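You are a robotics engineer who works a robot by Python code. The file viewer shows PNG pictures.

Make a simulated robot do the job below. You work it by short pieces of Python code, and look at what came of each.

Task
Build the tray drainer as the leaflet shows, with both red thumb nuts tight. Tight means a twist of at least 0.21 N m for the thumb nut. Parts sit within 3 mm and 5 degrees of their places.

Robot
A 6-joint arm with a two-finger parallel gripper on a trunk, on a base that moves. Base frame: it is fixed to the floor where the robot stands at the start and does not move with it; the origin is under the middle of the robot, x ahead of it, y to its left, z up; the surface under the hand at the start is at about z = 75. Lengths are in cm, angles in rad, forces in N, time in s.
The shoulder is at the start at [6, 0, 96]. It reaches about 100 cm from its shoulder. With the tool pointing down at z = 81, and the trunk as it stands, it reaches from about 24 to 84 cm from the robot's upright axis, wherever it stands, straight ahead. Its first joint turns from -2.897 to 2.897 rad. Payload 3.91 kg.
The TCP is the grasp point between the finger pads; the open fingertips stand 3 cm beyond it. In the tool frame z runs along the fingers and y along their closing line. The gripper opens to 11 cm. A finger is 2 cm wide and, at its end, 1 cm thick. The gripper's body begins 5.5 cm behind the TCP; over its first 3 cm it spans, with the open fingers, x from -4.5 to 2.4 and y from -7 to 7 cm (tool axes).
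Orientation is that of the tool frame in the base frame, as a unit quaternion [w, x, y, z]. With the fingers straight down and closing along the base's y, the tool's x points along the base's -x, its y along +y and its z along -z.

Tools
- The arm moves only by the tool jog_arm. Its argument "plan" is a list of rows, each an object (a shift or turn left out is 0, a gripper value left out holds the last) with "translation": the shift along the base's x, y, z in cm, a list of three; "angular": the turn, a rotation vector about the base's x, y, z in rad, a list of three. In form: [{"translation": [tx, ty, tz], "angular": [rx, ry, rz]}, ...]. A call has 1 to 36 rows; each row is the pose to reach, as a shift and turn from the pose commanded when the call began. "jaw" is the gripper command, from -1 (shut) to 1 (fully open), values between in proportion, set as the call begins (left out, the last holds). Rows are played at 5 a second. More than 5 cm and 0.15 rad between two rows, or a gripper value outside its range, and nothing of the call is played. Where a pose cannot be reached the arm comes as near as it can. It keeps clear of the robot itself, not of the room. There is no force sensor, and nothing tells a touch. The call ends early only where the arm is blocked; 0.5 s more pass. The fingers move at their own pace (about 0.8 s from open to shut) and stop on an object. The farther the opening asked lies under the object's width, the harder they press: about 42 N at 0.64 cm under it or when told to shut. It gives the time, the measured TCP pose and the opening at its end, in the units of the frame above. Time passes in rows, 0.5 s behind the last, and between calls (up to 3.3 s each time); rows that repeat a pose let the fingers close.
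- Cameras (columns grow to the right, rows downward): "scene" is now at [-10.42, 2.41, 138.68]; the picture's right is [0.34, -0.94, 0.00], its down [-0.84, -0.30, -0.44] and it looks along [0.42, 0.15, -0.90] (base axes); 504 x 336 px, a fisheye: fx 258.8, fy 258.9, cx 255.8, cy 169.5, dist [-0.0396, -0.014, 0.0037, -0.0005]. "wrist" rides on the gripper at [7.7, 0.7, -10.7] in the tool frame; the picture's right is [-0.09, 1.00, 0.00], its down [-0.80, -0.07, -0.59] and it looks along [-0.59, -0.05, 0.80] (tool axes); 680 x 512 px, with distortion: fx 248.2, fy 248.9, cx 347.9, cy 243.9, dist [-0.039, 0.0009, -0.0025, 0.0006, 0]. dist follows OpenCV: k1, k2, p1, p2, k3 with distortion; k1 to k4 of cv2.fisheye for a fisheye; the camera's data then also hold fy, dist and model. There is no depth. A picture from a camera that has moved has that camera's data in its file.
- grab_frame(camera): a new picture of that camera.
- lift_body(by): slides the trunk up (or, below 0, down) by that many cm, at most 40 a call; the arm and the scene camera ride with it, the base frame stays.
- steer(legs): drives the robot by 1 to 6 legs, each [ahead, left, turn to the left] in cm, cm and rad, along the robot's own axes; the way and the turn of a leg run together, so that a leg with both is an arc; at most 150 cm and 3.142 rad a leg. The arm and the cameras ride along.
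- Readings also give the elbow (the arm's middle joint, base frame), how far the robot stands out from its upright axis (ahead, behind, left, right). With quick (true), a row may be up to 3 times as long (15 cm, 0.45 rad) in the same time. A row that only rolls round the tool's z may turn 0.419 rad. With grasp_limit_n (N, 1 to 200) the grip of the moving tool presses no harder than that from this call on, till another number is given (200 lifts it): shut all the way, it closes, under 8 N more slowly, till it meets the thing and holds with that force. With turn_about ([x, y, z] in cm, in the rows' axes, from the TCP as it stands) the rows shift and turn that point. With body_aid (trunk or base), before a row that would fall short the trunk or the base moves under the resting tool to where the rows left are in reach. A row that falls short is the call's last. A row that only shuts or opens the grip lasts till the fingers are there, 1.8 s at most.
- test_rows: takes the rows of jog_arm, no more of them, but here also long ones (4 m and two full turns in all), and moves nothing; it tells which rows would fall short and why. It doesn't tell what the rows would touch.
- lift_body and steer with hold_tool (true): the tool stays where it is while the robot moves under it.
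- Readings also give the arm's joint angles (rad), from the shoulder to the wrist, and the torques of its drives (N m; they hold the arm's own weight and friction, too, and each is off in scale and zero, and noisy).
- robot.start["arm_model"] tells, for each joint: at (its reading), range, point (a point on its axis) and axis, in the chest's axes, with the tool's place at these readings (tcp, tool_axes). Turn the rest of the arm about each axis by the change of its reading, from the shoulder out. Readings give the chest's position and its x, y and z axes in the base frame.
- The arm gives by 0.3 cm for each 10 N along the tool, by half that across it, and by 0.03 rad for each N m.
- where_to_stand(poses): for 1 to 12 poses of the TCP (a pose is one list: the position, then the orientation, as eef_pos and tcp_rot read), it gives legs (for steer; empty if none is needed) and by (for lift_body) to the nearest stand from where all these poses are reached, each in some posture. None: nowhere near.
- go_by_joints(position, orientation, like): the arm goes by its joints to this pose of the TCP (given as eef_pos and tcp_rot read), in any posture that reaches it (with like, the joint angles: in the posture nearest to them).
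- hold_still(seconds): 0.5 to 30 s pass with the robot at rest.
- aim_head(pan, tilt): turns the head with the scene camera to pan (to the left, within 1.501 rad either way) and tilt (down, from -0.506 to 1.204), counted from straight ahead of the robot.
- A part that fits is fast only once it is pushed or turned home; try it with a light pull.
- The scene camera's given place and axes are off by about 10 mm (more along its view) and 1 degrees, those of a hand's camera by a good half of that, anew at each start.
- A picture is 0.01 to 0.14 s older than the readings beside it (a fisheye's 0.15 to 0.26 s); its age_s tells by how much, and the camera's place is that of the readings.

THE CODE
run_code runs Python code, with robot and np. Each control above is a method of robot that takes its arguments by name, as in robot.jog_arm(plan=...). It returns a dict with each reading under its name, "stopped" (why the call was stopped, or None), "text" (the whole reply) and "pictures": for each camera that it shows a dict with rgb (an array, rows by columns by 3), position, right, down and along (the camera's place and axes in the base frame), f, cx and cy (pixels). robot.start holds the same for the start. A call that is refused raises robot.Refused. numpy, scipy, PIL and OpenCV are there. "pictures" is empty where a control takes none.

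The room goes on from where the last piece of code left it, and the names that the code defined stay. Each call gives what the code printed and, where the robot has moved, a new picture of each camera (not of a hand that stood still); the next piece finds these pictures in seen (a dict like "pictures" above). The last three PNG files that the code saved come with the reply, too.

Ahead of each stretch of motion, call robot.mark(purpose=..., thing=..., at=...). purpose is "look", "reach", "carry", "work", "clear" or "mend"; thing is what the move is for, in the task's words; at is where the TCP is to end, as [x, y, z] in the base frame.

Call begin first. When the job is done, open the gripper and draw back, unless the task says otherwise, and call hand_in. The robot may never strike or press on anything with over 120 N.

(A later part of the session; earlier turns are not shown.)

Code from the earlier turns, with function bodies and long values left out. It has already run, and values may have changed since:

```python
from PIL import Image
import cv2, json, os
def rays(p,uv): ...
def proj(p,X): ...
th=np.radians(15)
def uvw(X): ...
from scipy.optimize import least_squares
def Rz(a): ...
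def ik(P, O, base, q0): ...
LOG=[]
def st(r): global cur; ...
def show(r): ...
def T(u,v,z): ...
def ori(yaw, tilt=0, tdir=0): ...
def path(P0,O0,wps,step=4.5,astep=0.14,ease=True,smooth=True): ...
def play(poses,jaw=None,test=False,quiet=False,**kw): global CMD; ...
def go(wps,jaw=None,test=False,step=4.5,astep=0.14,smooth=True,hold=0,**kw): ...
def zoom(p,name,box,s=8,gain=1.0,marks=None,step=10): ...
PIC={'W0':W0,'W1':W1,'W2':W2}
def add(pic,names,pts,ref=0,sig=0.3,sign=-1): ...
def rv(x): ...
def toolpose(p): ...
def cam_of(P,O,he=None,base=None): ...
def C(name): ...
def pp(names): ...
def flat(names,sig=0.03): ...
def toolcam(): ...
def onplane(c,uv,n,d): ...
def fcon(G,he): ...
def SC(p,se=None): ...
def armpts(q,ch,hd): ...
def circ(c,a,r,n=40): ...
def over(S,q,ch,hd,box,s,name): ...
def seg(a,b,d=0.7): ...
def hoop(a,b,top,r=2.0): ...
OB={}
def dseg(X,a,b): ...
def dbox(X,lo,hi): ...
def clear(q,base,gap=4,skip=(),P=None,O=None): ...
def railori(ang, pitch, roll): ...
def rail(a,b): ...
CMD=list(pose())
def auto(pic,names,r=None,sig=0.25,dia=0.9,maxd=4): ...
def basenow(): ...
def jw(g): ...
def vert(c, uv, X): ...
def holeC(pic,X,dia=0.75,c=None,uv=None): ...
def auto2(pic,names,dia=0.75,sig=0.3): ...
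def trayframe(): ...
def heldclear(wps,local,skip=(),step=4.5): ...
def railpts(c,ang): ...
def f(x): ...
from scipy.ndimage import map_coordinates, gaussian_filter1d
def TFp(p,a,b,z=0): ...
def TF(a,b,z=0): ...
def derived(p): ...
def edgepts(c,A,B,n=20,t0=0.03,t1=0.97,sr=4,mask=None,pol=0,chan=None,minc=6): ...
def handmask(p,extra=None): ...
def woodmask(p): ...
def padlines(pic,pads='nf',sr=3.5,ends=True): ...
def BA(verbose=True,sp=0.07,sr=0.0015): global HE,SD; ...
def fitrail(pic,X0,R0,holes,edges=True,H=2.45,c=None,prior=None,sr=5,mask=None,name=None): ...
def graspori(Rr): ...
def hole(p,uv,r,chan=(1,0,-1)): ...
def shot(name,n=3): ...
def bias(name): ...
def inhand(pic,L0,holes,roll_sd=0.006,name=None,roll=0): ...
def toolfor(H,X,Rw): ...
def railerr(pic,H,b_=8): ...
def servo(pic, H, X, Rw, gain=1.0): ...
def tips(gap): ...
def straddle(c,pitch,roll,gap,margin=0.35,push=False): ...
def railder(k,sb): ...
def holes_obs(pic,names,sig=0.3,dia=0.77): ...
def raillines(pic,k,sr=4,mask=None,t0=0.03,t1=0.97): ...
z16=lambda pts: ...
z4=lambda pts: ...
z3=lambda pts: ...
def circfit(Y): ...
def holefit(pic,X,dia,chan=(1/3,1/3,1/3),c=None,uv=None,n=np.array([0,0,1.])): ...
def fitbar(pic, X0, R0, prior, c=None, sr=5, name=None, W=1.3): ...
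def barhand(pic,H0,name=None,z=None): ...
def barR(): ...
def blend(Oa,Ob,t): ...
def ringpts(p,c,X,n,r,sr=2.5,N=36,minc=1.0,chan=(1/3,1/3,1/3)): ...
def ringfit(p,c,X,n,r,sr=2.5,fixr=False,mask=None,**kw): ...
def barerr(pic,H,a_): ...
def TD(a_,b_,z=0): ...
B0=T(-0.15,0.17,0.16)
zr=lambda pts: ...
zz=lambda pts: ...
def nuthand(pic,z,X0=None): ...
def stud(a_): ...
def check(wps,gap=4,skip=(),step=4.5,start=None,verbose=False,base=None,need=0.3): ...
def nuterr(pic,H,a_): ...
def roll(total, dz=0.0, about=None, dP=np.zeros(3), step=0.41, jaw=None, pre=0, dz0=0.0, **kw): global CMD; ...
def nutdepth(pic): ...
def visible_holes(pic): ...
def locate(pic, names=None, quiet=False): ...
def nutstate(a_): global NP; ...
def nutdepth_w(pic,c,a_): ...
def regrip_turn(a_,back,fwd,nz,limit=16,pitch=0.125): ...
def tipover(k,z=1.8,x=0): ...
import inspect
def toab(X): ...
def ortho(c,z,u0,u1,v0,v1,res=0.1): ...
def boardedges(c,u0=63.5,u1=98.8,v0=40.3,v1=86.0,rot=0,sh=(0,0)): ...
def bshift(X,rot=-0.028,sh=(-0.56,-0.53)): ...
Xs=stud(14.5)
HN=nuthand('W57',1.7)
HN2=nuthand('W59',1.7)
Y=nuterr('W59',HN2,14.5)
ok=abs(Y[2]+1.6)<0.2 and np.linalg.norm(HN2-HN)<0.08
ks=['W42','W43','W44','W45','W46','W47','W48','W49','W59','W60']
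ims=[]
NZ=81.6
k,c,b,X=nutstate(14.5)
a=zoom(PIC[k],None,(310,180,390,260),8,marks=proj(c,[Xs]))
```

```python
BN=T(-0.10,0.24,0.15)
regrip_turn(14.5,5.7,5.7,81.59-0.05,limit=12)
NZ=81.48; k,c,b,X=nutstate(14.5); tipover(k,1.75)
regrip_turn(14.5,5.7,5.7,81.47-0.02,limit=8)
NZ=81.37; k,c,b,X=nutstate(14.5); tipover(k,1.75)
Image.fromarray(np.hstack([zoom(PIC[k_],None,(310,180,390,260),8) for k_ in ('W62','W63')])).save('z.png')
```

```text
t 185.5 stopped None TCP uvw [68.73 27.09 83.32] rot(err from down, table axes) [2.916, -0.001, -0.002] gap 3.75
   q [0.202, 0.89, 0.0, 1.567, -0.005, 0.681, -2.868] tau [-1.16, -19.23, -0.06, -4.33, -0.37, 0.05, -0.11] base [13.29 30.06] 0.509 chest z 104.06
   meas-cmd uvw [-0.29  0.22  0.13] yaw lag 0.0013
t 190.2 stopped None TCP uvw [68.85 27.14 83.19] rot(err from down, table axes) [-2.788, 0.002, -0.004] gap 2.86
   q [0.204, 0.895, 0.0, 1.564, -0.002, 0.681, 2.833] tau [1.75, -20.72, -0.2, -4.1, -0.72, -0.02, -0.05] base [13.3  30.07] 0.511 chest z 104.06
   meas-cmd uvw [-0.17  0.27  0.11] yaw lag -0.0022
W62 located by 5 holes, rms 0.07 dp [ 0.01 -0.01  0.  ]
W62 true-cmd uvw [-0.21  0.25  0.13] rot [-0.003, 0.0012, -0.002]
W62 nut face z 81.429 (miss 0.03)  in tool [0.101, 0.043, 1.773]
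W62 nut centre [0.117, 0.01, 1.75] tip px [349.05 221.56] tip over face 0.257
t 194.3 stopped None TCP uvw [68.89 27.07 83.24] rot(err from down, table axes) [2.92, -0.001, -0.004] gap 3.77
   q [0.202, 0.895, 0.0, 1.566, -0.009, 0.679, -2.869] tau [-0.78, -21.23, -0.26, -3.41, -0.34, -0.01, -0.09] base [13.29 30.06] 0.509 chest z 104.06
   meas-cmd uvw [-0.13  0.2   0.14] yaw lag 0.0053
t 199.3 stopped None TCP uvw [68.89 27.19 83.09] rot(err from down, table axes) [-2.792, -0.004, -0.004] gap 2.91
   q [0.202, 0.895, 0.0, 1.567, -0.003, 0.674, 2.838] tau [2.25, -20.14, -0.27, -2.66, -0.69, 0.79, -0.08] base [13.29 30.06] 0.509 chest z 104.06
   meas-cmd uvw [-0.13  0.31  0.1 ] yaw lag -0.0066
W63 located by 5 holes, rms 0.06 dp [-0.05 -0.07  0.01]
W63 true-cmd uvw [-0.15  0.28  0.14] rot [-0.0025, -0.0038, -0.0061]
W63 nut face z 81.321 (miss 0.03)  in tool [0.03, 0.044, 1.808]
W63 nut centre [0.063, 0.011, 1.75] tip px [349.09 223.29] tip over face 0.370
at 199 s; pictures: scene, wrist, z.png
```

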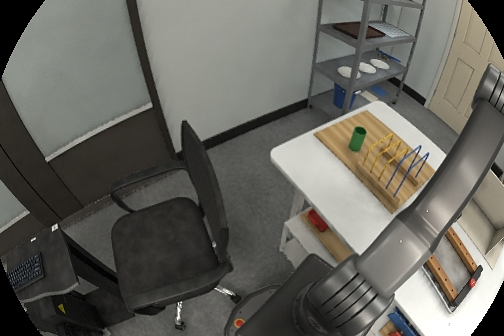

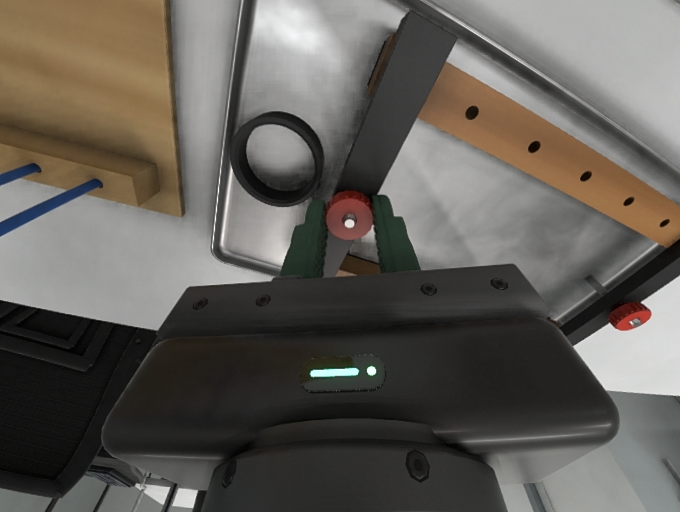

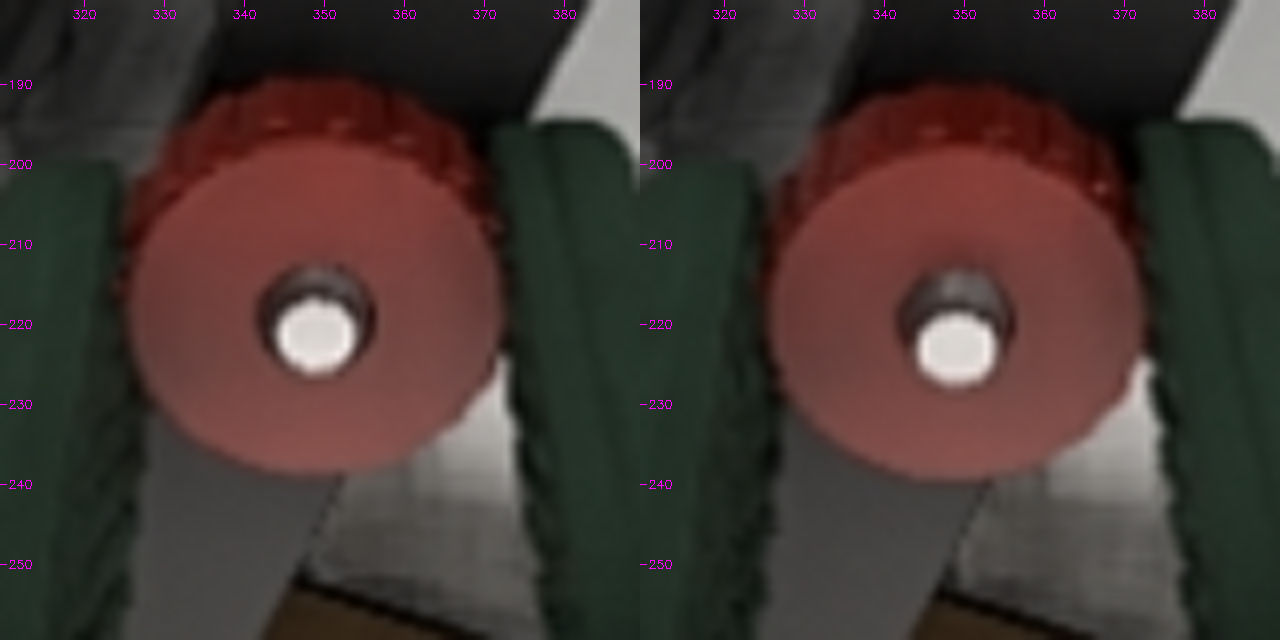

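```python
for k_ in ['W48','W49','W50','W51','W52','W53']: tipover(k_,1.7)
regrip_turn(14.5,5.0,3.0,81.32-0.05,limit=10)
NZ=81.3; k,c,b,X=nutstate(14.5); tipover(k,1.75)
Image.fromarray(np.hstack([zoom(PIC[k_],None,(310,180,390,260),8) for k_ in ('W63',k)])).save('z.png')
```

```text
W48 nut centre [0.142, 0.048, 1.7] tip px [348.72 222.55] tip over face 0.360
W49 nut centre [0.057, 0.019, 1.7] tip px [349.28 223.39] tip over face 0.323
W50 nut centre [0.076, 0.009, 1.7] tip px [349.02 224.35] tip over face 0.460
W51 nut centre [0.031, 0.024, 1.7] tip px [349.24 224.69] tip over face 0.429
W52 nut centre [-0.013, 0.016, 1.7] tip px [349.37 225.25] tip over face 0.422
W53 nut centre [-0.054, 0.032, 1.7] tip px [349.59 224.73] tip over face 0.298
t 203.0 stopped None TCP uvw [68.77 26.96 83.11] rot(err from down, table axes) [2.22, 0.003, -0.005] gap 3.82
   q [0.202, 0.899, 0.0, 1.564, -0.009, 0.681, -2.168] tau [-1.43, -20.28, 0.08, -3.98, -0.33, 0.06, -0.01] base [13.29 30.06] 0.509 chest z 104.06
   meas-cmd uvw [-0.25  0.08  0.19] yaw lag 0.0054
t 206.4 stopped None TCP uvw [68.98 27.1  83.07] rot(err from down, table axes) [-0.779, 0.002, 0.004] gap 2.92
   q [0.206, 0.902, 0.0, 1.557, 0.007, 0.686, 0.817] tau [1.68, -20.81, 0.01, -3.26, -0.53, 0.17, 0.07] base [13.3  30.07] 0.509 chest z 104.06
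   meas-cmd uvw [-0.04  0.22  0.21] yaw lag 0.0061
W64 located by 4 holes, rms 0.04 dp [-0.01  0.   -0.06]
W64 true-cmd uvw [-0.08  0.26  0.13] rot [0.0051, 0.0032, 0.0053]
W64 nut face z 81.262 (miss 0.06)  in tool [-0.009, -0.033, 1.727]
W64 nut centre [-0.044, 0.019, 1.75] tip px [348.78 224.57] tip over face 0.341
at 206 s; pictures: scene, wrist, z.png
```

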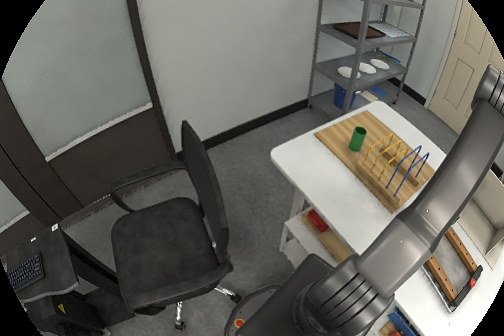

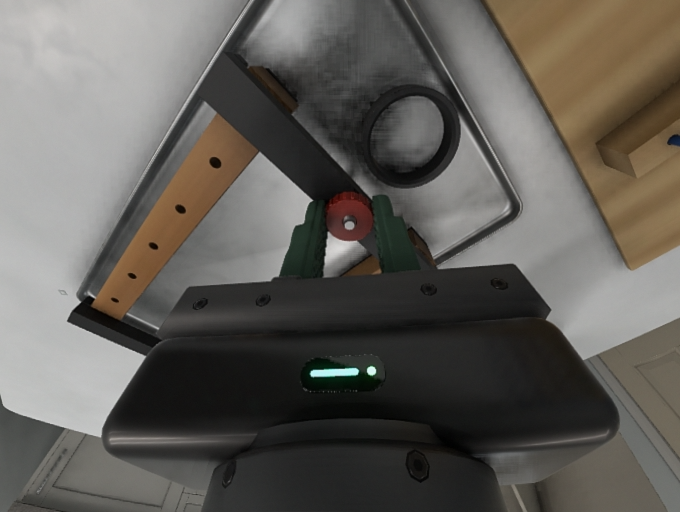

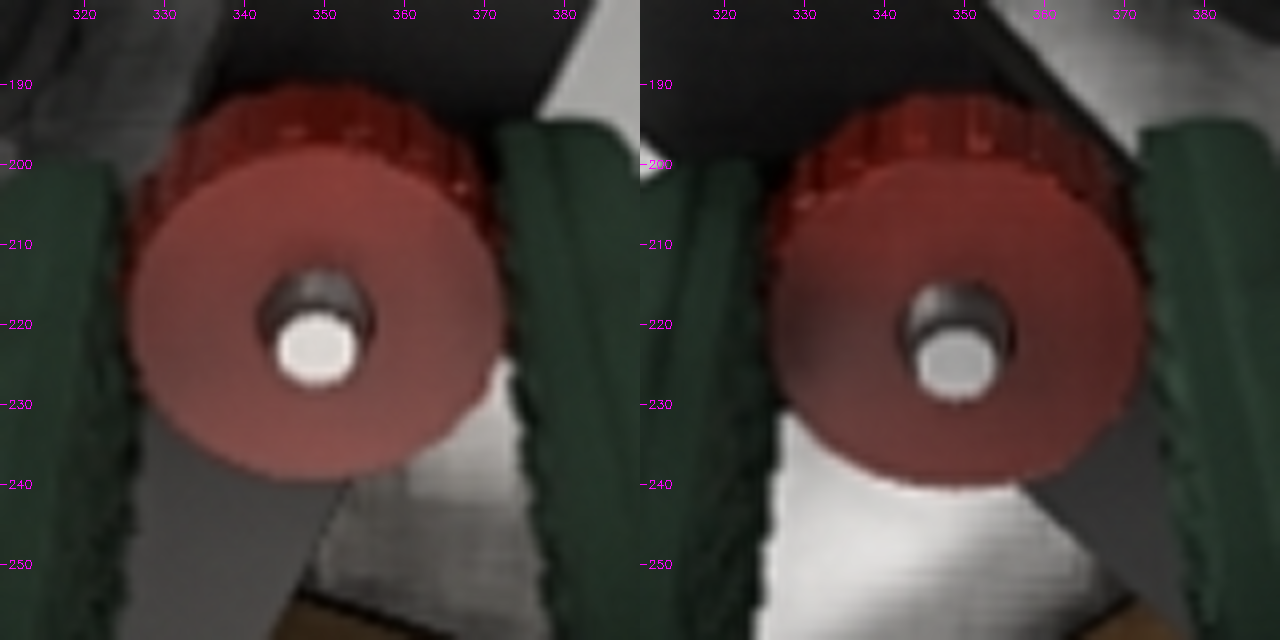

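```python
r=roll(-0.36,step=0.09,jaw=-1,pre=2,grasp_limit_n=200)
print(r['joint torques'],r['finger_gap'])
k,c,b,X=nutstate(14.5)
print([robot.grab_frame(camera='wrist').get('joint torques',[None]*7)[6] for _ in range(6)])
Image.fromarray(np.hstack([zoom(PIC[k_],None,(310,180,390,260),8) for k_ in ('W64',k)])).save('z.png')
```

```text
t 208.0 stopped None TCP uvw [68.96 27.08 83.06] rot(err from down, table axes) [-1.133, -0.002, 0.006] gap 2.85
   q [0.206, 0.901, 0.0, 1.562, 0.007, 0.677, 1.169] tau [2.31, -20.26, -0.03, -2.25, -0.45, 1.06, 0.23] base [13.3  30.06] 0.509 chest z 104.06
   meas-cmd uvw [-0.06  0.21  0.2 ] yaw lag 0.0128
[2.31, -20.26, -0.03, -2.25, -0.45, 1.06, 0.23] 2.85
W65 located by 2 holes, rms 0.12 dp [-0.03  0.01 -0.03]
W65 true-cmd uvw [-0.08  0.28  0.18] rot [0.0057, -0.0021, 0.0137]
W65 nut face z 81.256 (miss 0.07)  in tool [-0.039, -0.044, 1.779]
[None, None, None, None, None, None]
at 208 s; pictures: scene, wrist, z.png
```

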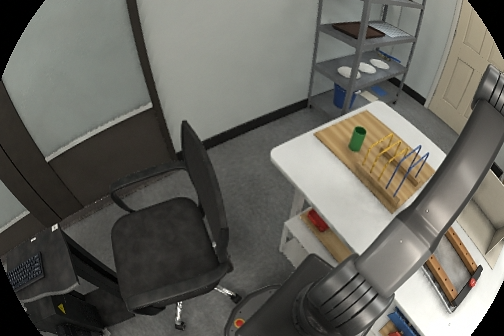

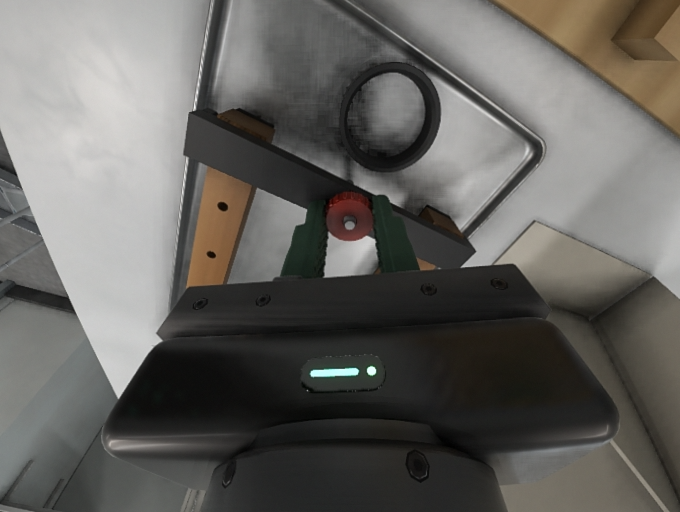

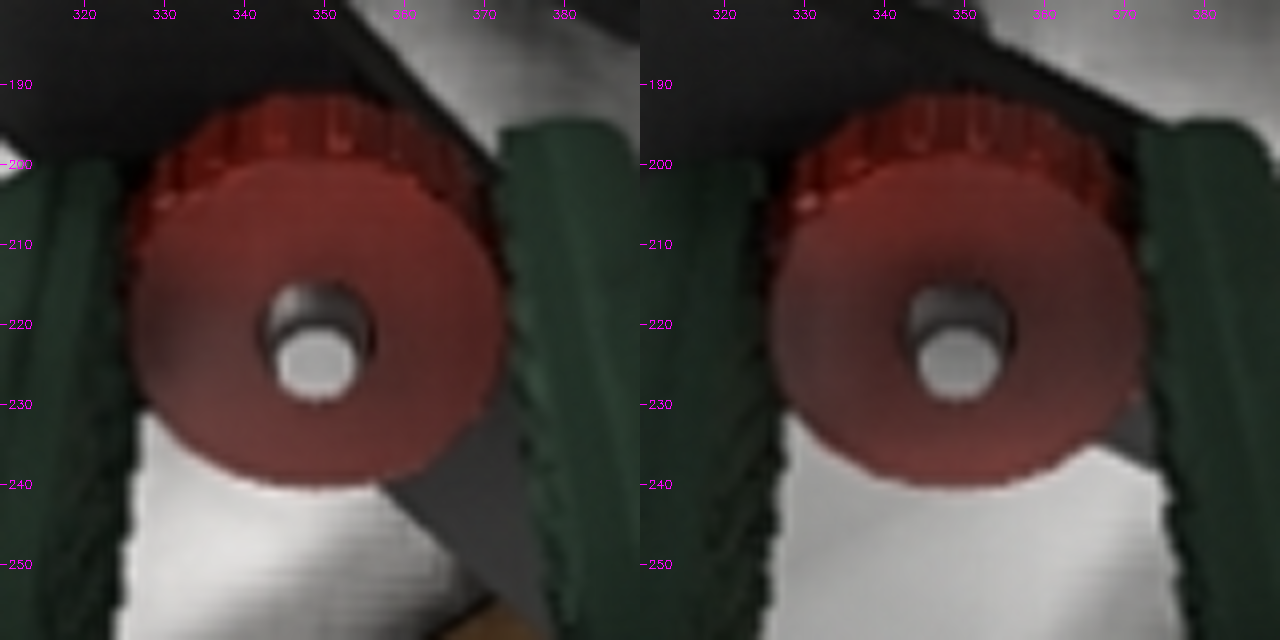

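```python
r=roll(-0.17,step=0.09,jaw=-1)
print(r['joint torques'],r['finger_gap'])
k,c,b,X=nutstate(14.5)
Image.fromarray(np.hstack([zoom(PIC[k_],None,(310,180,390,260),8) for k_ in ('W65',k)])).save('z.png')
```

```text
t 208.8 stopped None TCP uvw [68.95 27.09 83.07] rot(err from down, table axes) [-1.305, -0.001, 0.007] gap 2.86
   q [0.206, 0.901, 0.0, 1.562, 0.009, 0.675, 1.339] tau [0.94, -20.88, -0.11, -2.91, -0.1, 0.58, 0.28] base [13.29 30.06] 0.509 chest z 104.06
   meas-cmd uvw [-0.07  0.21  0.21] yaw lag 0.0110
[0.94, -20.88, -0.11, -2.91, -0.1, 0.58, 0.28] 2.86
W66 located by 1 holes, rms 0.01 dp [-0.01  0.02 -0.02]
W66 true-cmd uvw [-0.08  0.28  0.17] rot [0.0061, -0.0019, 0.0103]
W66 nut face z 81.266 (miss 0.06)  in tool [-0.04, -0.035, 1.762]
at 209 s; pictures: scene, wrist, z.png
```

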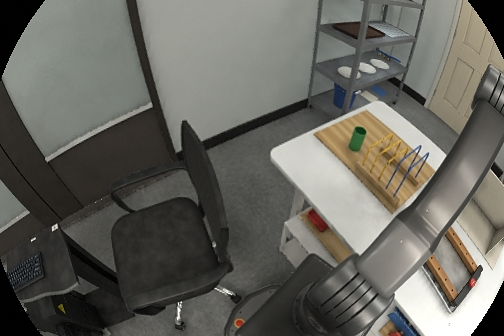

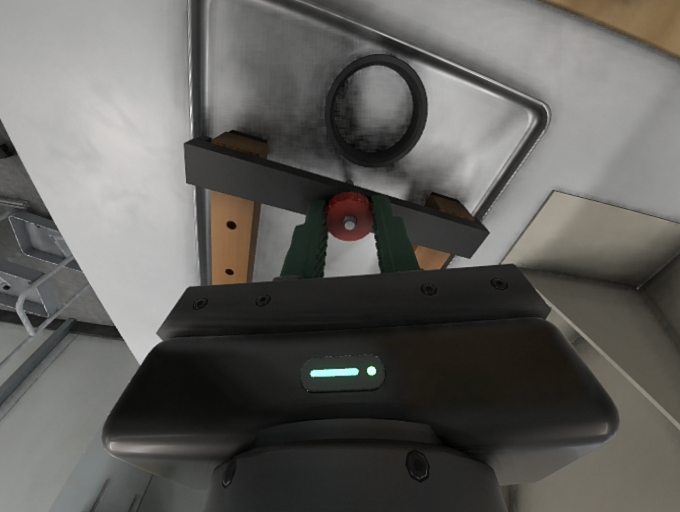

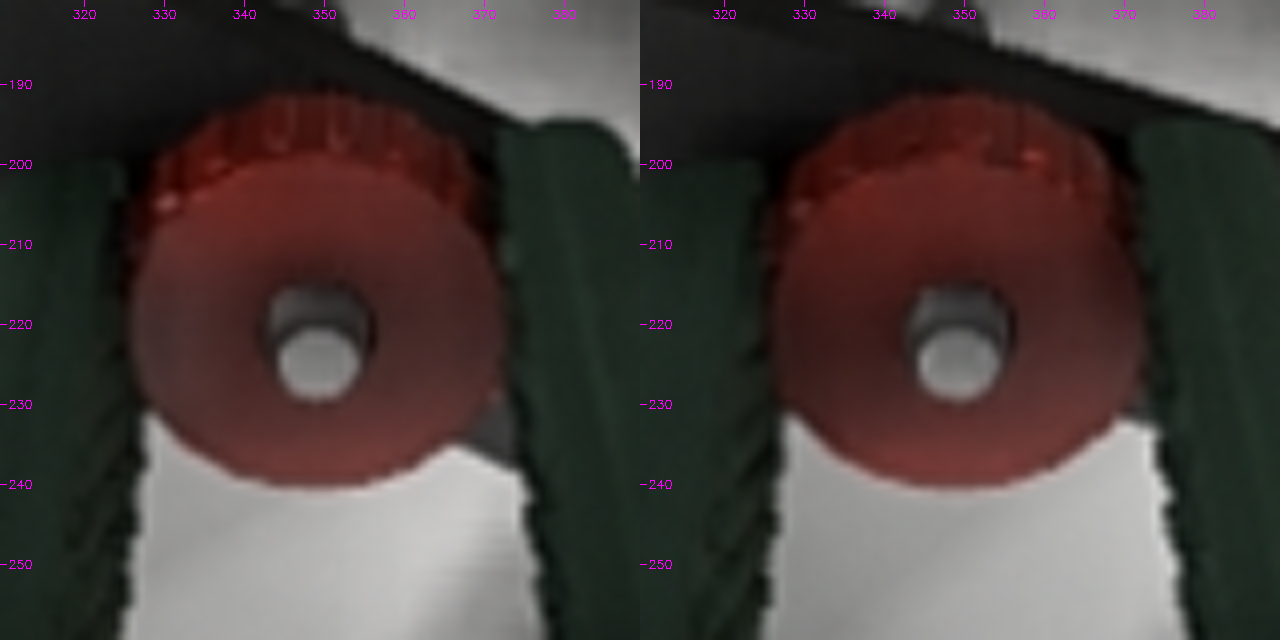

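```python
c=C('W57'); mk=np.vstack([proj(c,OB[k][0]) for k in ['B1','B2','Y1','Y2','Y3']])
zoom(PIC['W57'],'z.png',(0,230,240,450),5,gain=1.4,marks=mk);
zoom(PIC['W57'],'z2.png',(0,40,140,170),7,gain=1.4,marks=mk);
for k in PIC:
    p=PIC[k]; print(k,uvw(p['P'])[0].round(1),round(float(np.arctan2(*uvw(-p['O'][:,0])[0][[1,0]])),2),p['stance'],end=' | ')
```

```text
W0 [ 51.6   5.8 108.7] -0.26 0 | W1 [ 57.7  29.9 124.8] -0.0 1 | W2 [ 93.5   9.4 109. ] 2.9 1 | W3 [ 95.1  49.1 100.9] -3.13 2 | W4 [90.3 65.7 82.2] 1.5 2 | W5 [90.5 65.4 79.3] 1.5 2 | W6 [90.5 65.5 79.3] 1.49 2 | W7 [74.8 11.6 86.4] 1.44 2 | W8 [74.9 22.5 83.6] 1.35 2 | W9 [73.2 23.  79.6] 1.34 2 | W10 [73.2 23.  79.6] 1.34 2 | W11 [75.  11.8 82. ] 1.43 2 | W12 [74.9 11.8 80.7] 1.44 2 | W13 [74.8 11.6 79.5] 1.43 2 | W14 [74.8 11.6 79.5] 1.43 2 | W15 [74.8 11.7 79.4] 1.43 2 | W16 [96.1 65.9 83. ] 1.65 2 | W17 [90.8 66.5 79.4] 1.56 2 | W18 [90.8 66.5 79.4] 1.56 2 | W19 [58.8 13.4 82.9] 1.44 2 | W20 [58.9 13.5 80.8] 1.44 2 | W21 [59.  13.5 79.5] 1.44 2 | W22 [59.  13.2 79.7] 1.44 2 | W23 [67.1 77.5 83.7] 1.56 2 | W24 [66.9 77.4 79.5] 1.56 2 | W25 [67.2 -1.8 85.7] -0.13 2 | W26 [67.6 -2.1 84.3] -0.13 2 | W27 [67.4 -2.  83.7] -0.13 2 | W28 [67.5 -2.  81. ] -0.13 2 | W29 [67.5 -2.  81. ] -0.13 2 | W30 [84.3 75.2 83.2] 1.55 2 | W31 [84.5 75.3 79.8] 1.56 2 | W32 [68.6 27.2 85.3] -0.14 2 | W33 [68.5 27.2 84. ] -0.14 2 | W34 [68.4 27.2 81.3] -0.14 2 | W35 [68.4 27.1 81. ] -0.14 2 | W36 [88.4 42.8 82.8] 0.52 2 | W37 [88.  42.9 79.2] 0.52 2 | W38 [88.  42.9 79.2] 0.52 2 | W39 [65.  -1.9 85.9] 2.37 2 | W40 [65.1 -1.6 84.5] 2.37 2 | W41 [65.2 -1.6 83.6] 2.37 2 | W42 [65.  -1.6 83.4] 2.37 2 | W43 [65.2 -1.6 83.2] 2.96 2 | W44 [65.1 -1.7 83.4] -0.63 2 | W45 [65.  -1.7 83.4] 2.96 2 | W46 [65.2 -1.6 83.2] 2.95 2 | W47 [65.1 -1.6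 83.1] 2.95 2 | W48 [65.1 -1.6 83. ] -0.93 2 | W49 [65.1 -1.7 83. ] -2.03 2 | W50 [65.  -1.7 83. ] -2.42 2 | W51 [65.1 -1.7 83. ] -2.92 2 | W52 [65.1 -1.7 83. ] 3.12 2 | W53 [65.1 -1.7 83.1] 2.86 2 | W54 [77.1 77.7 83.7] 1.08 2 | W55 [77.  77.6 79.2] 1.08 2 | W56 [77.  77.6 79.2] 1.08 2 | W57 [68.9 27.1 85.8] 2.92 2 | W58 [68.9 27.  84.5] 2.92 2 | W59 [68.9 27.2 83.5] 2.92 2 | W60 [68.9 27.2 83.2] -2.78 2 | W61 [69.  27.3 83.3] -2.79 2 | W62 [68.9 27.1 83.2] -2.79 2 | W63 [68.9 27.2 83.1] -2.79 2 | W64 [69.  27.1 83.1] -0.78 2 | W65 [69.  27.1 83.1] -1.13 2 | W66 [69.  27.1 83.1] -1.3 2 |
at 209 s; pictures: z.png, z2.png
```

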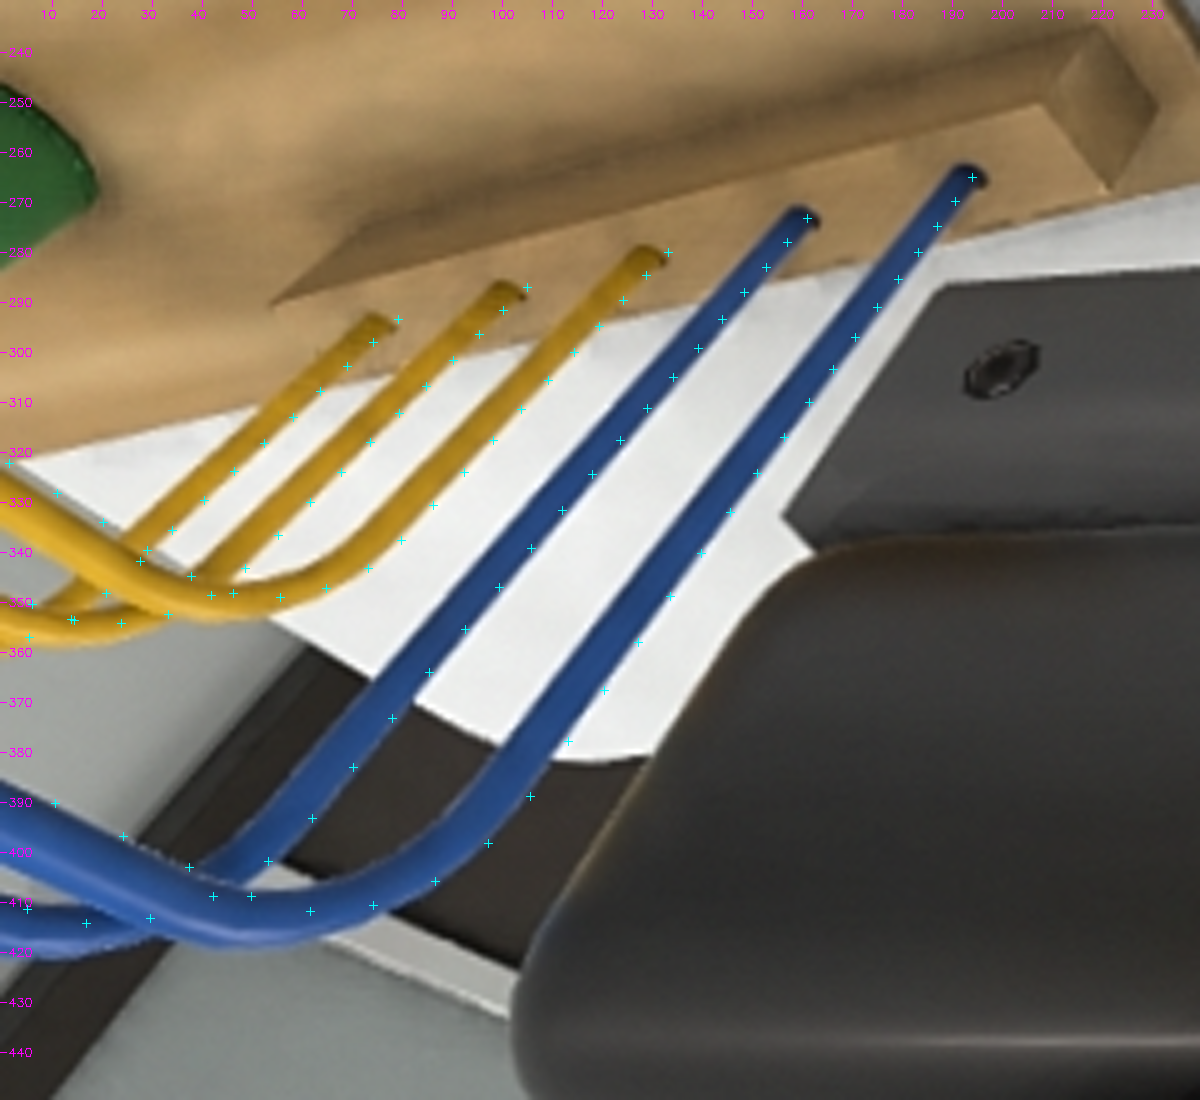

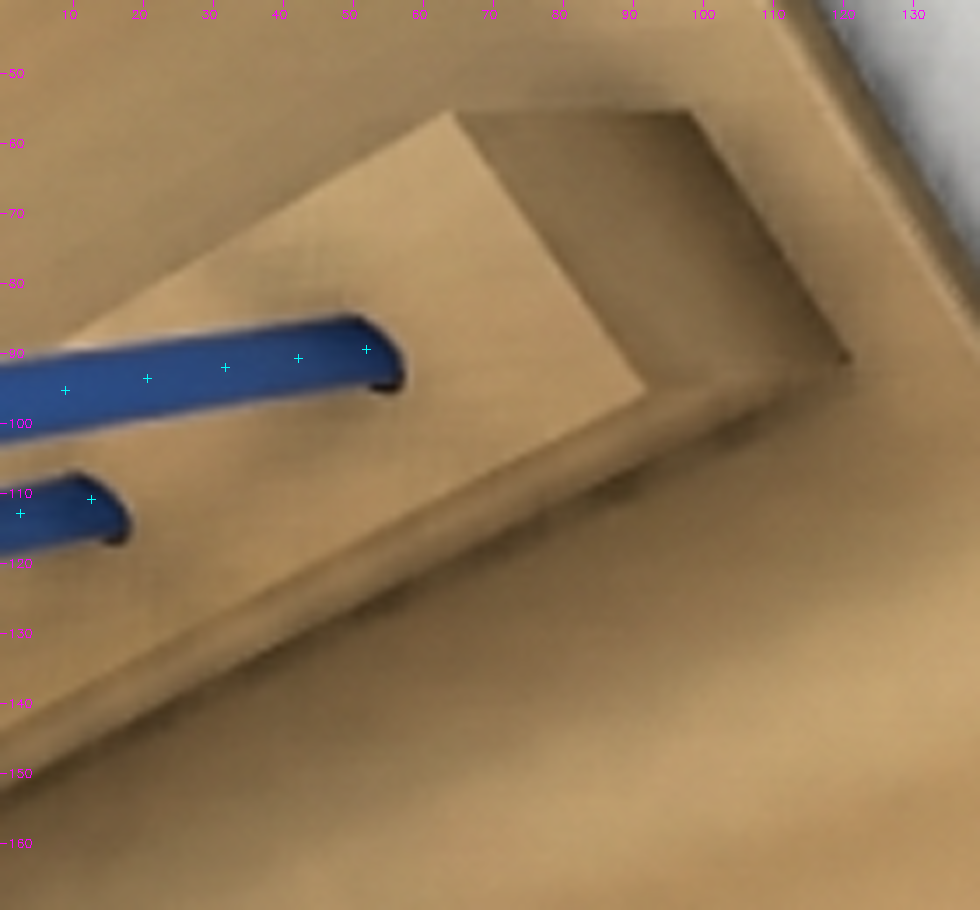

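```python
def hcurve(t,W=16.0,rc=2.0):
    # t: arc length from the top bar's middle (signed); local frame: x along the bar, z up
    t=np.atleast_1d(np.array(t,float)); s=np.sign(t); a=np.abs(t); l0=W/2-rc; l1=l0+rc*np.pi/2; an=np.clip((a-l0)/rc,0,np.pi/2)
    x=np.minimum(a,l0)+rc*np.sin(an); z=-rc*(1-np.cos(an))-np.maximum(a-l1,0)
    return np.c_[s*x,0*x,z],np.c_[np.cos(an),0*x,-s*np.sin(an)]
def tleg(depth,W=16.0,rc=2.0): return W/2-rc+rc*np.pi/2+depth-rc
def cscore(rgb,col):
    r=rgb.astype(np.float32)+4; s=r.sum(-1)
    return ((r[...,0]+r[...,1]-2.6*r[...,2])/s if col=='Y' else (r[...,2]-r[...,0])/s)
def rodedges(c,X,Tn,col,r=0.3,sr=3.0,thr=None):
    thr=thr or (0.42 if col=='Y' else 0.17); img=c['rgb'].astype(np.float32); out=[]; Hh,Ww=img.shape[:2]
    for i,(x,t) in enumerate(zip(X,Tn)):
        d=x-c['position']; n=np.cross(d,t); sn=np.linalg.norm(n)/np.linalg.norm(d)
        if sn<0.015: continue
        n/=np.linalg.norm(n); U=proj(c,[x,x+n*r,x-n*r,x+t*1e-2])
        if not np.isfinite(U).all() or U[:,0].min()<6 or U[:,0].max()>Ww-7 or U[:,1].min()<6 or U[:,1].max()>Hh-7 or d@c['along']/np.linalg.norm(d)<0.45: continue
        dd=U[3]-U[0]; dd/=np.linalg.norm(dd)
        for sg,u in ((1,U[1]),(-1,U[2])):
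            nn=np.array([-dd[1],dd[0]]); nn*=np.sign(nn@(u-U[0])); s=np.arange(-sr-2.5,sr+2.51,0.25)
            pr=np.mean([np.stack([map_coordinates(img[...,ch],[u[1]+k*dd[1]+s*nn[1],u[0]+k*dd[0]+s*nn[0]],order=1,mode='nearest') for ch in range(3)],-1) for k in (-1,0,1)],0)
            sc=cscore(pr,col); ins=sc>thr; j=[k for k in range(8,len(s)-9) if ins[k] and not ins[k+1] and ins[k-6] and not ins[k+8]]
            if not j: continue
            j=min(j,key=lambda k:abs(s[k])); ci,co=pr[max(j-7,0)],pr[min(j+8,len(s)-1)]; v=co-ci
            if np.linalg.norm(v)<22: continue
            f=((pr[j-7:j+9]-ci)@v/(v@v)); k=np.argmax(f>0.5)
            if k==0: continue
            se=s[j-7+k-1]+0.25*(0.5-f[k-1])/(f[k]-f[k-1]); out.append((i,sg,*(u+nn*se)))
    return np.array(out).reshape(-1,4)
def rodres(c,X,Tn,e,r,d=None):
    i=e[:,0].astype(int); d=rays(c,e[:,2:]) if d is None else d; n=np.cross(d,Tn[i]); n/=np.linalg.norm(n,axis=1)[:,None]; v=X[i]-c['position']
    return (-(v*n).sum(1)*e[:,1]-r)*c['f']/np.linalg.norm(v,axis=1)
# rack model
RK=dict(u=74.3,v=52.6,yaw=-0.028,s=4.2,Hy=87.5,Hb=92.7,rc=2.0,r=0.3,W=16.0,l0=0,l1=0,l2=0,l3=0,l4=0)
HN5=['B1','B2','Y1','Y2','Y3']
def rackpose(p,i):
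    R=Rz(th+p['yaw']); H=p['Hb'] if i<2 else p['Hy']; Rl=R@rv(np.array([p['l%d'%i],0,0])); f=T(p['u'],p['v'],77.4)+R@np.array([0,(i-2)*p['s'],0])
    return f+Rl@np.array([0,0,H-77.4]),Rl
def rackfit(cams,idx=range(5),srs=(5,3,2),free=None,show=None):
    ks=free or list(RK); pri=dict(u=1,v=1,yaw=.03,s=.05,Hy=.5,Hb=.5,rc=.5,r=.05,W=.02,l0=.02,l1=.02,l2=.02,l3=.02,l4=.02); p0=dict(RK,W=16.0,l0=0,l1=0,l2=0,l3=0,l4=0)
    ts={i:np.arange(-tleg((RK['Hb'] if i<2 else RK['Hy'])-79.4),tleg((RK['Hb'] if i<2 else RK['Hy'])-79.4),0.5) for i in idx}
    def cv(p,i):
        X0,R=rackpose(p,i); L,Tn=hcurve(ts[i],p['W'],p['rc']); return X0+L@R.T,Tn@R.T
    for sr in srs:
        E=[(k,i,rodedges(c,*cv(RK,i),HN5[i][0],RK['r'],sr)) for k,c in cams.items() for i in idx]; E=[(k,i,e,rays(cams[k],e[:,2:])) for k,i,e in E if len(e)]
        def f(x):
            p=dict(RK,**dict(zip(ks,x))); CV={i:cv(p,i) for i in idx}
            return np.concatenate([rodres(cams[k],*CV[i],e,p['r'],d)/0.6 for k,i,e,d in E]+[[(p[k]-p0[k])/pri[k] for k in ks]])
        s=least_squares(f,[RK[k] for k in ks],loss='cauchy',x_scale='jac'); RK.update(zip(ks,map(float,s.x)))
    sd=np.sqrt(np.diag(np.linalg.inv(s.jac.T@s.jac))); print({k:(round(RK[k],3),round(float(x),3)) for k,x in zip(ks,sd)})
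    print([(k,HN5[i],len(e),round(float(np.median(np.abs(rodres(cams[k],*cv(RK,i),e,RK['r'],d)))),2)) for k,i,e,d in E])
    return E
cams={k:C(k) for k in ['W57','W58','W59','W60','W62','W64','W39','W44','W48']}
E=rackfit(cams)
zoom(PIC['W57'],'z.png',(0,230,240,450),5,gain=1.4,marks=np.vstack([e[:,2:] for k,i,e,d in E if k=='W57']));
```

```text
{'u': (74.373, 0.012), 'v': (52.537, 0.1), 'yaw': (-0.037, 0.002), 's': (4.227, 0.029), 'Hy': (87.85, 0.035), 'Hb': (92.958, 0.019), 'rc': (2.096, 0.047), 'r': (0.274, 0.003), 'W': (15.865, 0.052), 'l0': (-0.043, 0.003), 'l1': (-0.027, 0.003), 'l2': (-0.029, 0.006), 'l3': (-0.025, 0.009), 'l4': (-0.008, 0.013)}
[('W57', 'B1', 69, 0.1), ('W57', 'B2', 52, 0.06), ('W57', 'Y1', 38, 0.1), ('W57', 'Y2', 33, 0.08), ('W57', 'Y3', 25, 0.07), ('W58', 'B1', 61, 0.13), ('W58', 'B2', 51, 0.07), ('W58', 'Y1', 36, 0.09), ('W58', 'Y2', 31, 0.08), ('W58', 'Y3', 24, 0.1), ('W59', 'B1', 58, 0.08), ('W59', 'B2', 50, 0.11), ('W59', 'Y1', 35, 0.09), ('W59', 'Y2', 29, 0.09), ('W59', 'Y3', 20, 0.07), ('W60', 'B1', 22, 0.06), ('W60', 'B2', 6, 0.39), ('W62', 'B1', 20, 0.09), ('W62', 'B2', 4, 0.41), ('W39', 'B1', 64, 0.13), ('W39', 'B2', 63, 0.09), ('W39', 'Y1', 52, 0.38), ('W39', 'Y2', 19, 0.2), ('W39', 'Y3', 45, 0.47)]
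at 209 s; pictures: z.png
```

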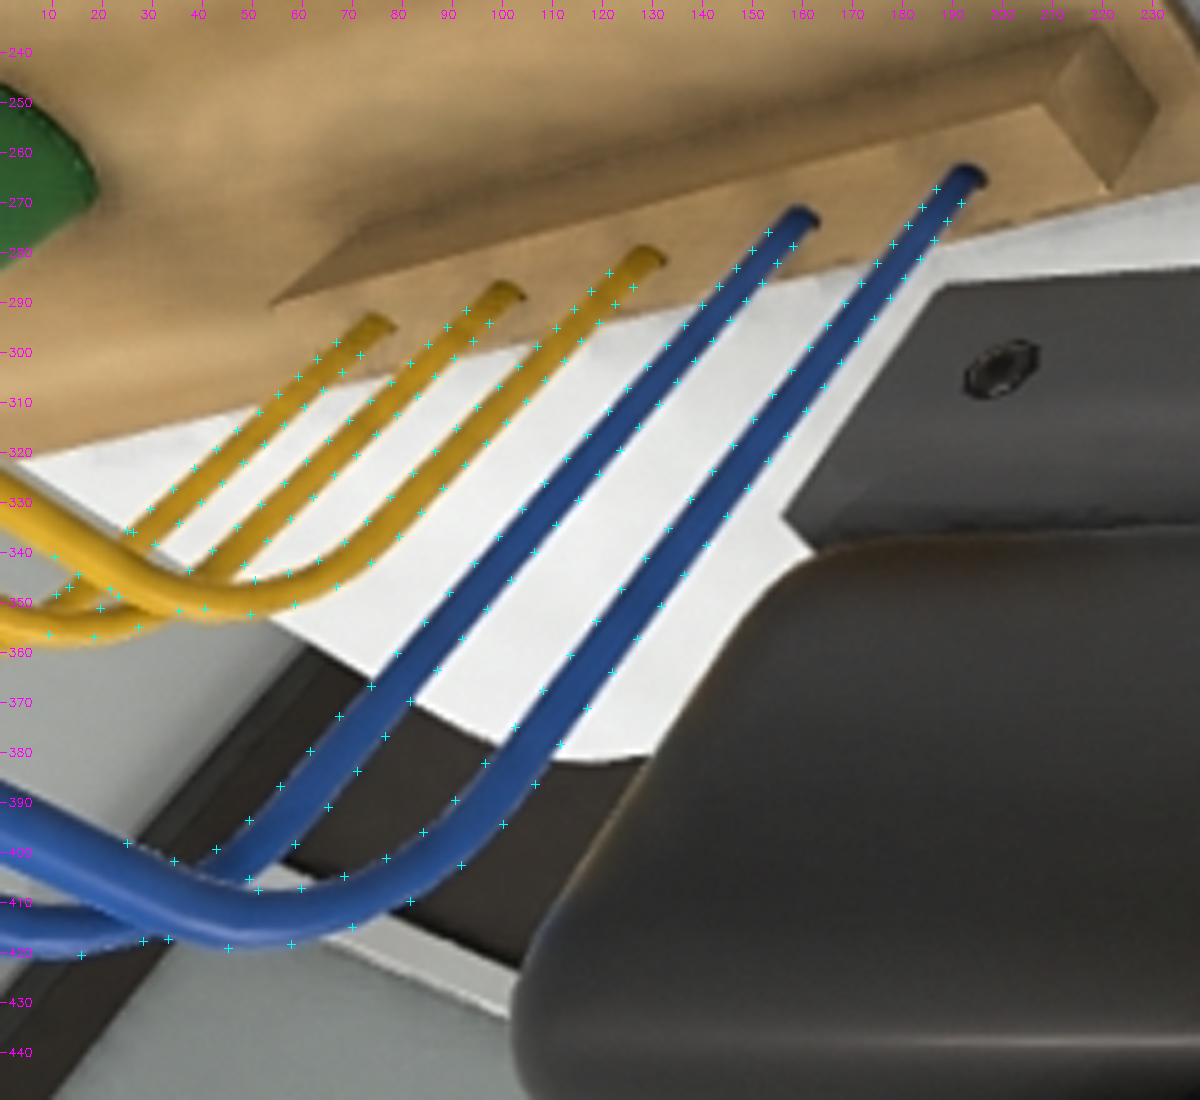

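```python
def hoopX(X0,R,L,step=0.7):
    t=np.arange(-tleg(L),tleg(L)+1e-6,step); return X0+hcurve(t)[0]@R.T
def setrack():
    for i,k in enumerate(HN5):
        if k in INRACK: OB[k]=(hoopX(*rackpose(RK,i),(RK['Hb'] if i<2 else RK['Hy'])-78.6),0.3)
INRACK=set(HN5); setrack()
for nm,a_ in (('nutA',-14.5),('nutB',14.5)): OB[nm]=(np.vstack([circ(np.r_[stud(a_)[:2],z],np.array([0,0,1.]),1.5,12) for z in (80.0,81.3)]),0.0)
tc=toolcam(); print('finger outline in tool',onplane(tc,[(282,276),(295,226),(305,223),(310,201),(418,270),(402,218),(391,216),(386,196)],np.array([1.,0,0]),1.0).round(2).tolist())
XH,RH_=rackpose(RK,4); print(uvw(XH)); GD=1.3
yR=RK['yaw']; n0=uvw(CMD[0])[0]; Ph=XH+[0,0,4.6]-B0
wps=[(T(n0[0],n0[1]+0.3,87.5),ori(-1.25),3.5),(T(69.8,31,95.5),ori(-0.95)),(T(71.8,42,99.8),ori(-0.5)),(T(74,56,98.3),ori(yR-0.08)),(Ph,ori(yR),3.5)]
check(wps,gap=3.8,skip=('studs','nutB'),need=1.0)
ps=path(CMD[0],CMD[1],wps); q=np.array(cur['joint angles'])
for P,O in ps:
    q,e=ik(P,O,basenow(),q); print(uvw(P)[0].round(1),q[6].round(2),clear(q,basenow(),3.8,('studs','nutB'),P,O)[:2])
```

```text
finger outline in tool [[1.0, -2.75, -3.9], [1.0, -2.88, 0.04], [1.0, -2.35, 0.27], [1.0, -2.4, 2.96], [1.0, 2.85, -4.12], [1.0, 2.92, -0.06], [1.0, 2.38, 0.24], [1.0, 2.42, 2.7]]
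[[74.69 61.07 87.85]]
14 rows; ik err 0.00 min elbow 1.05 q end [-0.34  0.96  0.    1.05 -0.    1.13  0.63] worst (1.2, 'Y2', 'fing') at [74.84 60.9  92.29]
[69.  26.9 84.6] 1.33 [(2.0, 'bar2', 'fing'), (4.3, 'rail1', 'fing')]
[69.  27.2 87.9] 1.28 [(5.2, 'bar2', 'fing'), (7.1, 'rail1', 'fing')]
[69.3 28.5 91.8] 1.18 [(9.1, 'bar2', 'fing'), (9.8, 'B1', 'cam')]
[69.7 30.6 95.1] 1.09 [(11.2, 'B1', 'fing'), (11.5, 'B1', 'body')]
[70.2 33.  97. ] 1.0 [(8.6, 'B1', 'fing'), (11.1, 'B1', 'body')]
[70.8 36.2 98.6] 0.93 [(5.8, 'B1', 'fing'), (9.5, 'B2', 'fing')]
[71.4 39.7 99.6] 0.86 [(3.8, 'B1', 'fing'), (6.5, 'B2', 'fing')]
[72.  43.4 99.8] 0.8 [(3.5, 'B1', 'fing'), (4.0, 'B2', 'fing')]
[72.7 47.8 99.5] 0.76 [(3.3, 'B1', 'fing'), (3.3, 'B2', 'fing')]
[73.4 52.3 99. ] 0.71 [(2.8, 'B2', 'fing'), (4.7, 'B1', 'fing')]
[74.  55.9 98.3] 0.65 [(4.1, 'B2', 'fing'), (7.2, 'Y1', 'fing')]
[74.4 58.3 96.7] 0.64 [(5.6, 'Y2', 'fing'), (5.6, 'Y3', 'fing')]
[74.7 60.3 93.8] 0.63 [(2.6, 'Y2', 'fing'), (2.8, 'Y3', 'fing')]
[74.8 60.9 92.3] 0.63 [(1.2, 'Y2', 'fing'), (2.0, 'Y3', 'fing')]
at 209 s; pictures: none, as the robot has not moved
```

```python
robot.mark(purpose='clear',thing='second red thumb nut',at=[float(x) for x in CMD[0]])
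play([tuple(CMD)],jaw=jw(3.8))
robot.mark(purpose='reach',thing='first yellow hoop',at=[float(x) for x in XH+[0,0,GD]])
if cur['finger_gap']>3.5:
    go(wps)
    shot('W67'); NP=68; c=C('W67')
    mk=np.vstack([proj(c,OB[k][0]) for k in HN5])
    zoom(PIC['W67'],'z.png',(230,0,680,300),3,gain=1.2,marks=mk,step=50);
```

```text
t 209.5 stopped None TCP uvw [68.83 27.04 82.93] rot(err from down, table axes) [-1.313, -0.003, 0.006] gap 3.74
   q [0.206, 0.899, 0.0, 1.562, 0.01, 0.677, 1.349] tau [-0.98, -20.23, 0.29, -3.68, -0.38, 0.13, -0.05] base [13.29 30.06] 0.509 chest z 104.06
   meas-cmd uvw [-0.19  0.16  0.07]
t 213.4 stopped None TCP uvw [74.82 60.97 92.24] rot(err from down, table axes) [-0.041, 0.001, 0.004] gap 3.74
   q [-0.344, 0.953, 0.0, 1.066, 0.003, 1.121, 0.632] tau [-0.71, -24.89, -0.25, -6.55, -0.46, -0.05, -0.07] base [13.29 30.06] 0.509 chest z 104.01
   meas-cmd uvw [-0.02  0.08 -0.05]
at 213 s; pictures: scene, wrist, z.png
```

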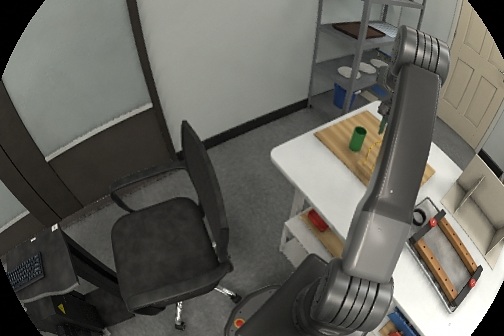

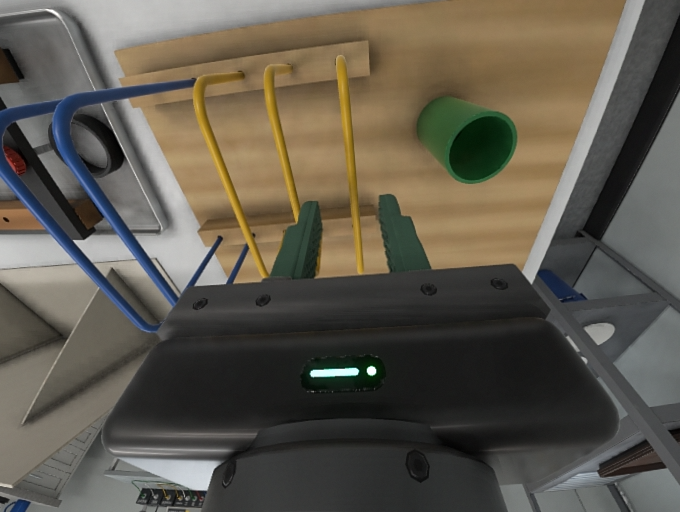

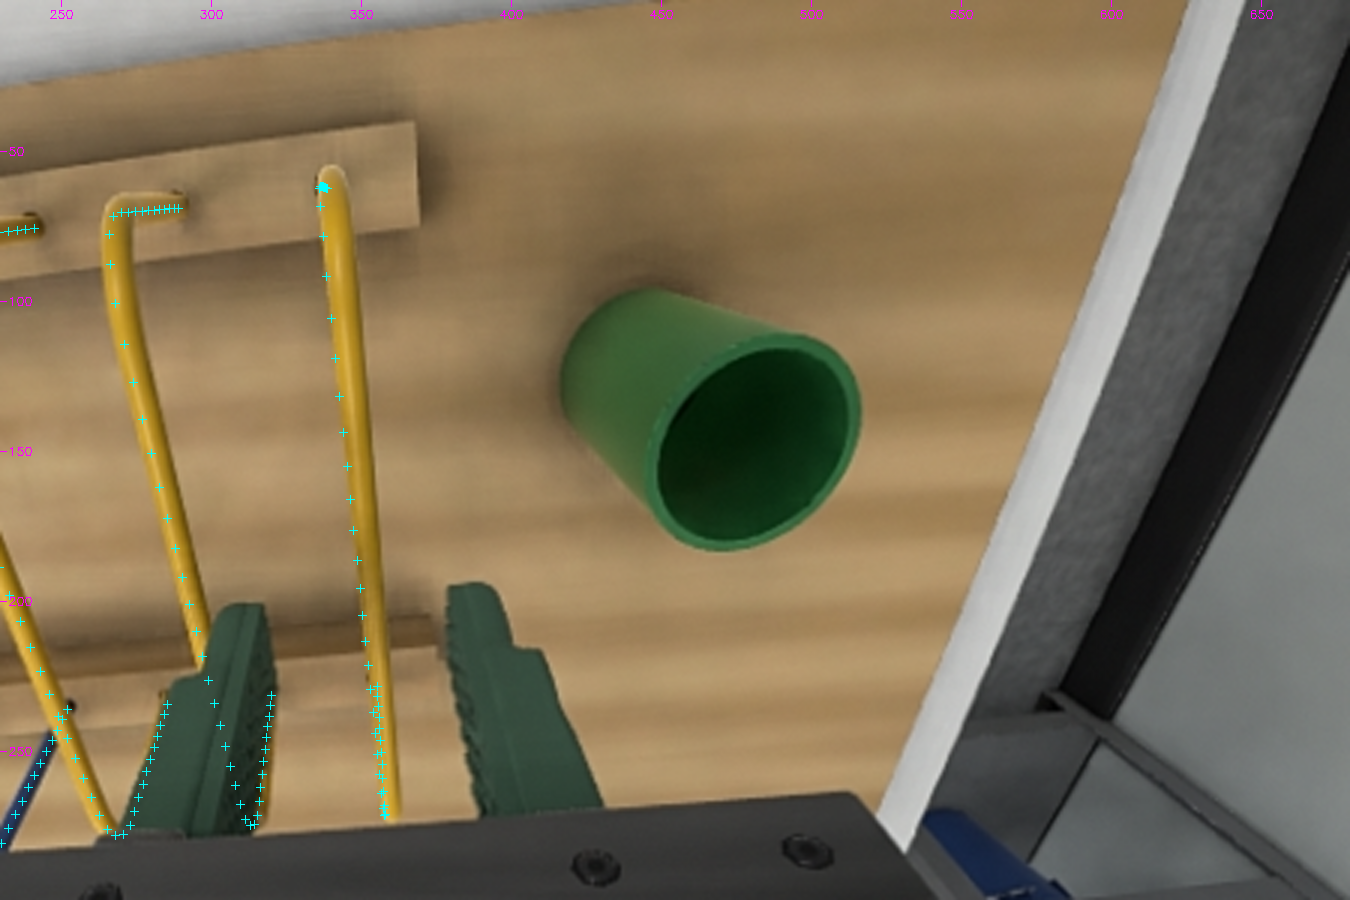

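```python
cams={k:C(k) for k in ['W57','W59','W60','W39','W67']}
RK['l4']=-0.03
E=rackfit(cams); setrack()
zoom(PIC['W67'],'z.png',(0,30,400,340),3,gain=1.2,marks=np.vstack([e[:,2:] for k,i,e,d in E if k=='W67']),step=50);
for i in range(5): print(HN5[i],uvw(rackpose(RK,i)[0]))
b,_=bias('W67')
```

```text
{'u': (74.353, 0.007), 'v': (52.628, 0.021), 'yaw': (-0.04, 0.001), 's': (4.209, 0.011), 'Hy': (87.892, 0.023), 'Hb': (92.942, 0.013), 'rc': (2.184, 0.031), 'r': (0.276, 0.002), 'W': (15.945, 0.014), 'l0': (-0.042, 0.002), 'l1': (-0.029, 0.002), 'l2': (-0.027, 0.003), 'l3': (-0.03, 0.003), 'l4': (-0.029, 0.004)}
[('W57', 'B1', 70, 0.2), ('W57', 'B2', 54, 0.07), ('W57', 'Y1', 44, 0.2), ('W57', 'Y2', 34, 0.08), ('W57', 'Y3', 27, 0.07), ('W59', 'B1', 58, 0.13), ('W59', 'B2', 50, 0.07), ('W59', 'Y1', 37, 0.16), ('W59', 'Y2', 29, 0.07), ('W59', 'Y3', 20, 0.1), ('W60', 'B1', 22, 0.16), ('W60', 'B2', 6, 0.4), ('W39', 'B1', 63, 0.11), ('W39', 'B2', 64, 0.1), ('W39', 'Y1', 54, 0.19), ('W39', 'Y2', 21, 0.1), ('W39', 'Y3', 48, 0.72), ('W67', 'B1', 122, 0.19), ('W67', 'B2', 92, 0.15), ('W67', 'Y1', 78, 0.34), ('W67', 'Y2', 42, 0.18), ('W67', 'Y3', 99, 0.31)]
B1 [[74.04 44.86 92.93]]
B2 [[74.2  48.87 92.94]]
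Y1 [[74.36 52.91 87.89]]
Y2 [[74.54 57.15 87.89]]
Y3 [[74.7  61.34 87.89]]
W67 true-cmd uvw [-0.04  0.06  0.03] rot [0.0031, 0.001, -0.0046]
at 213 s; pictures: z.png
```

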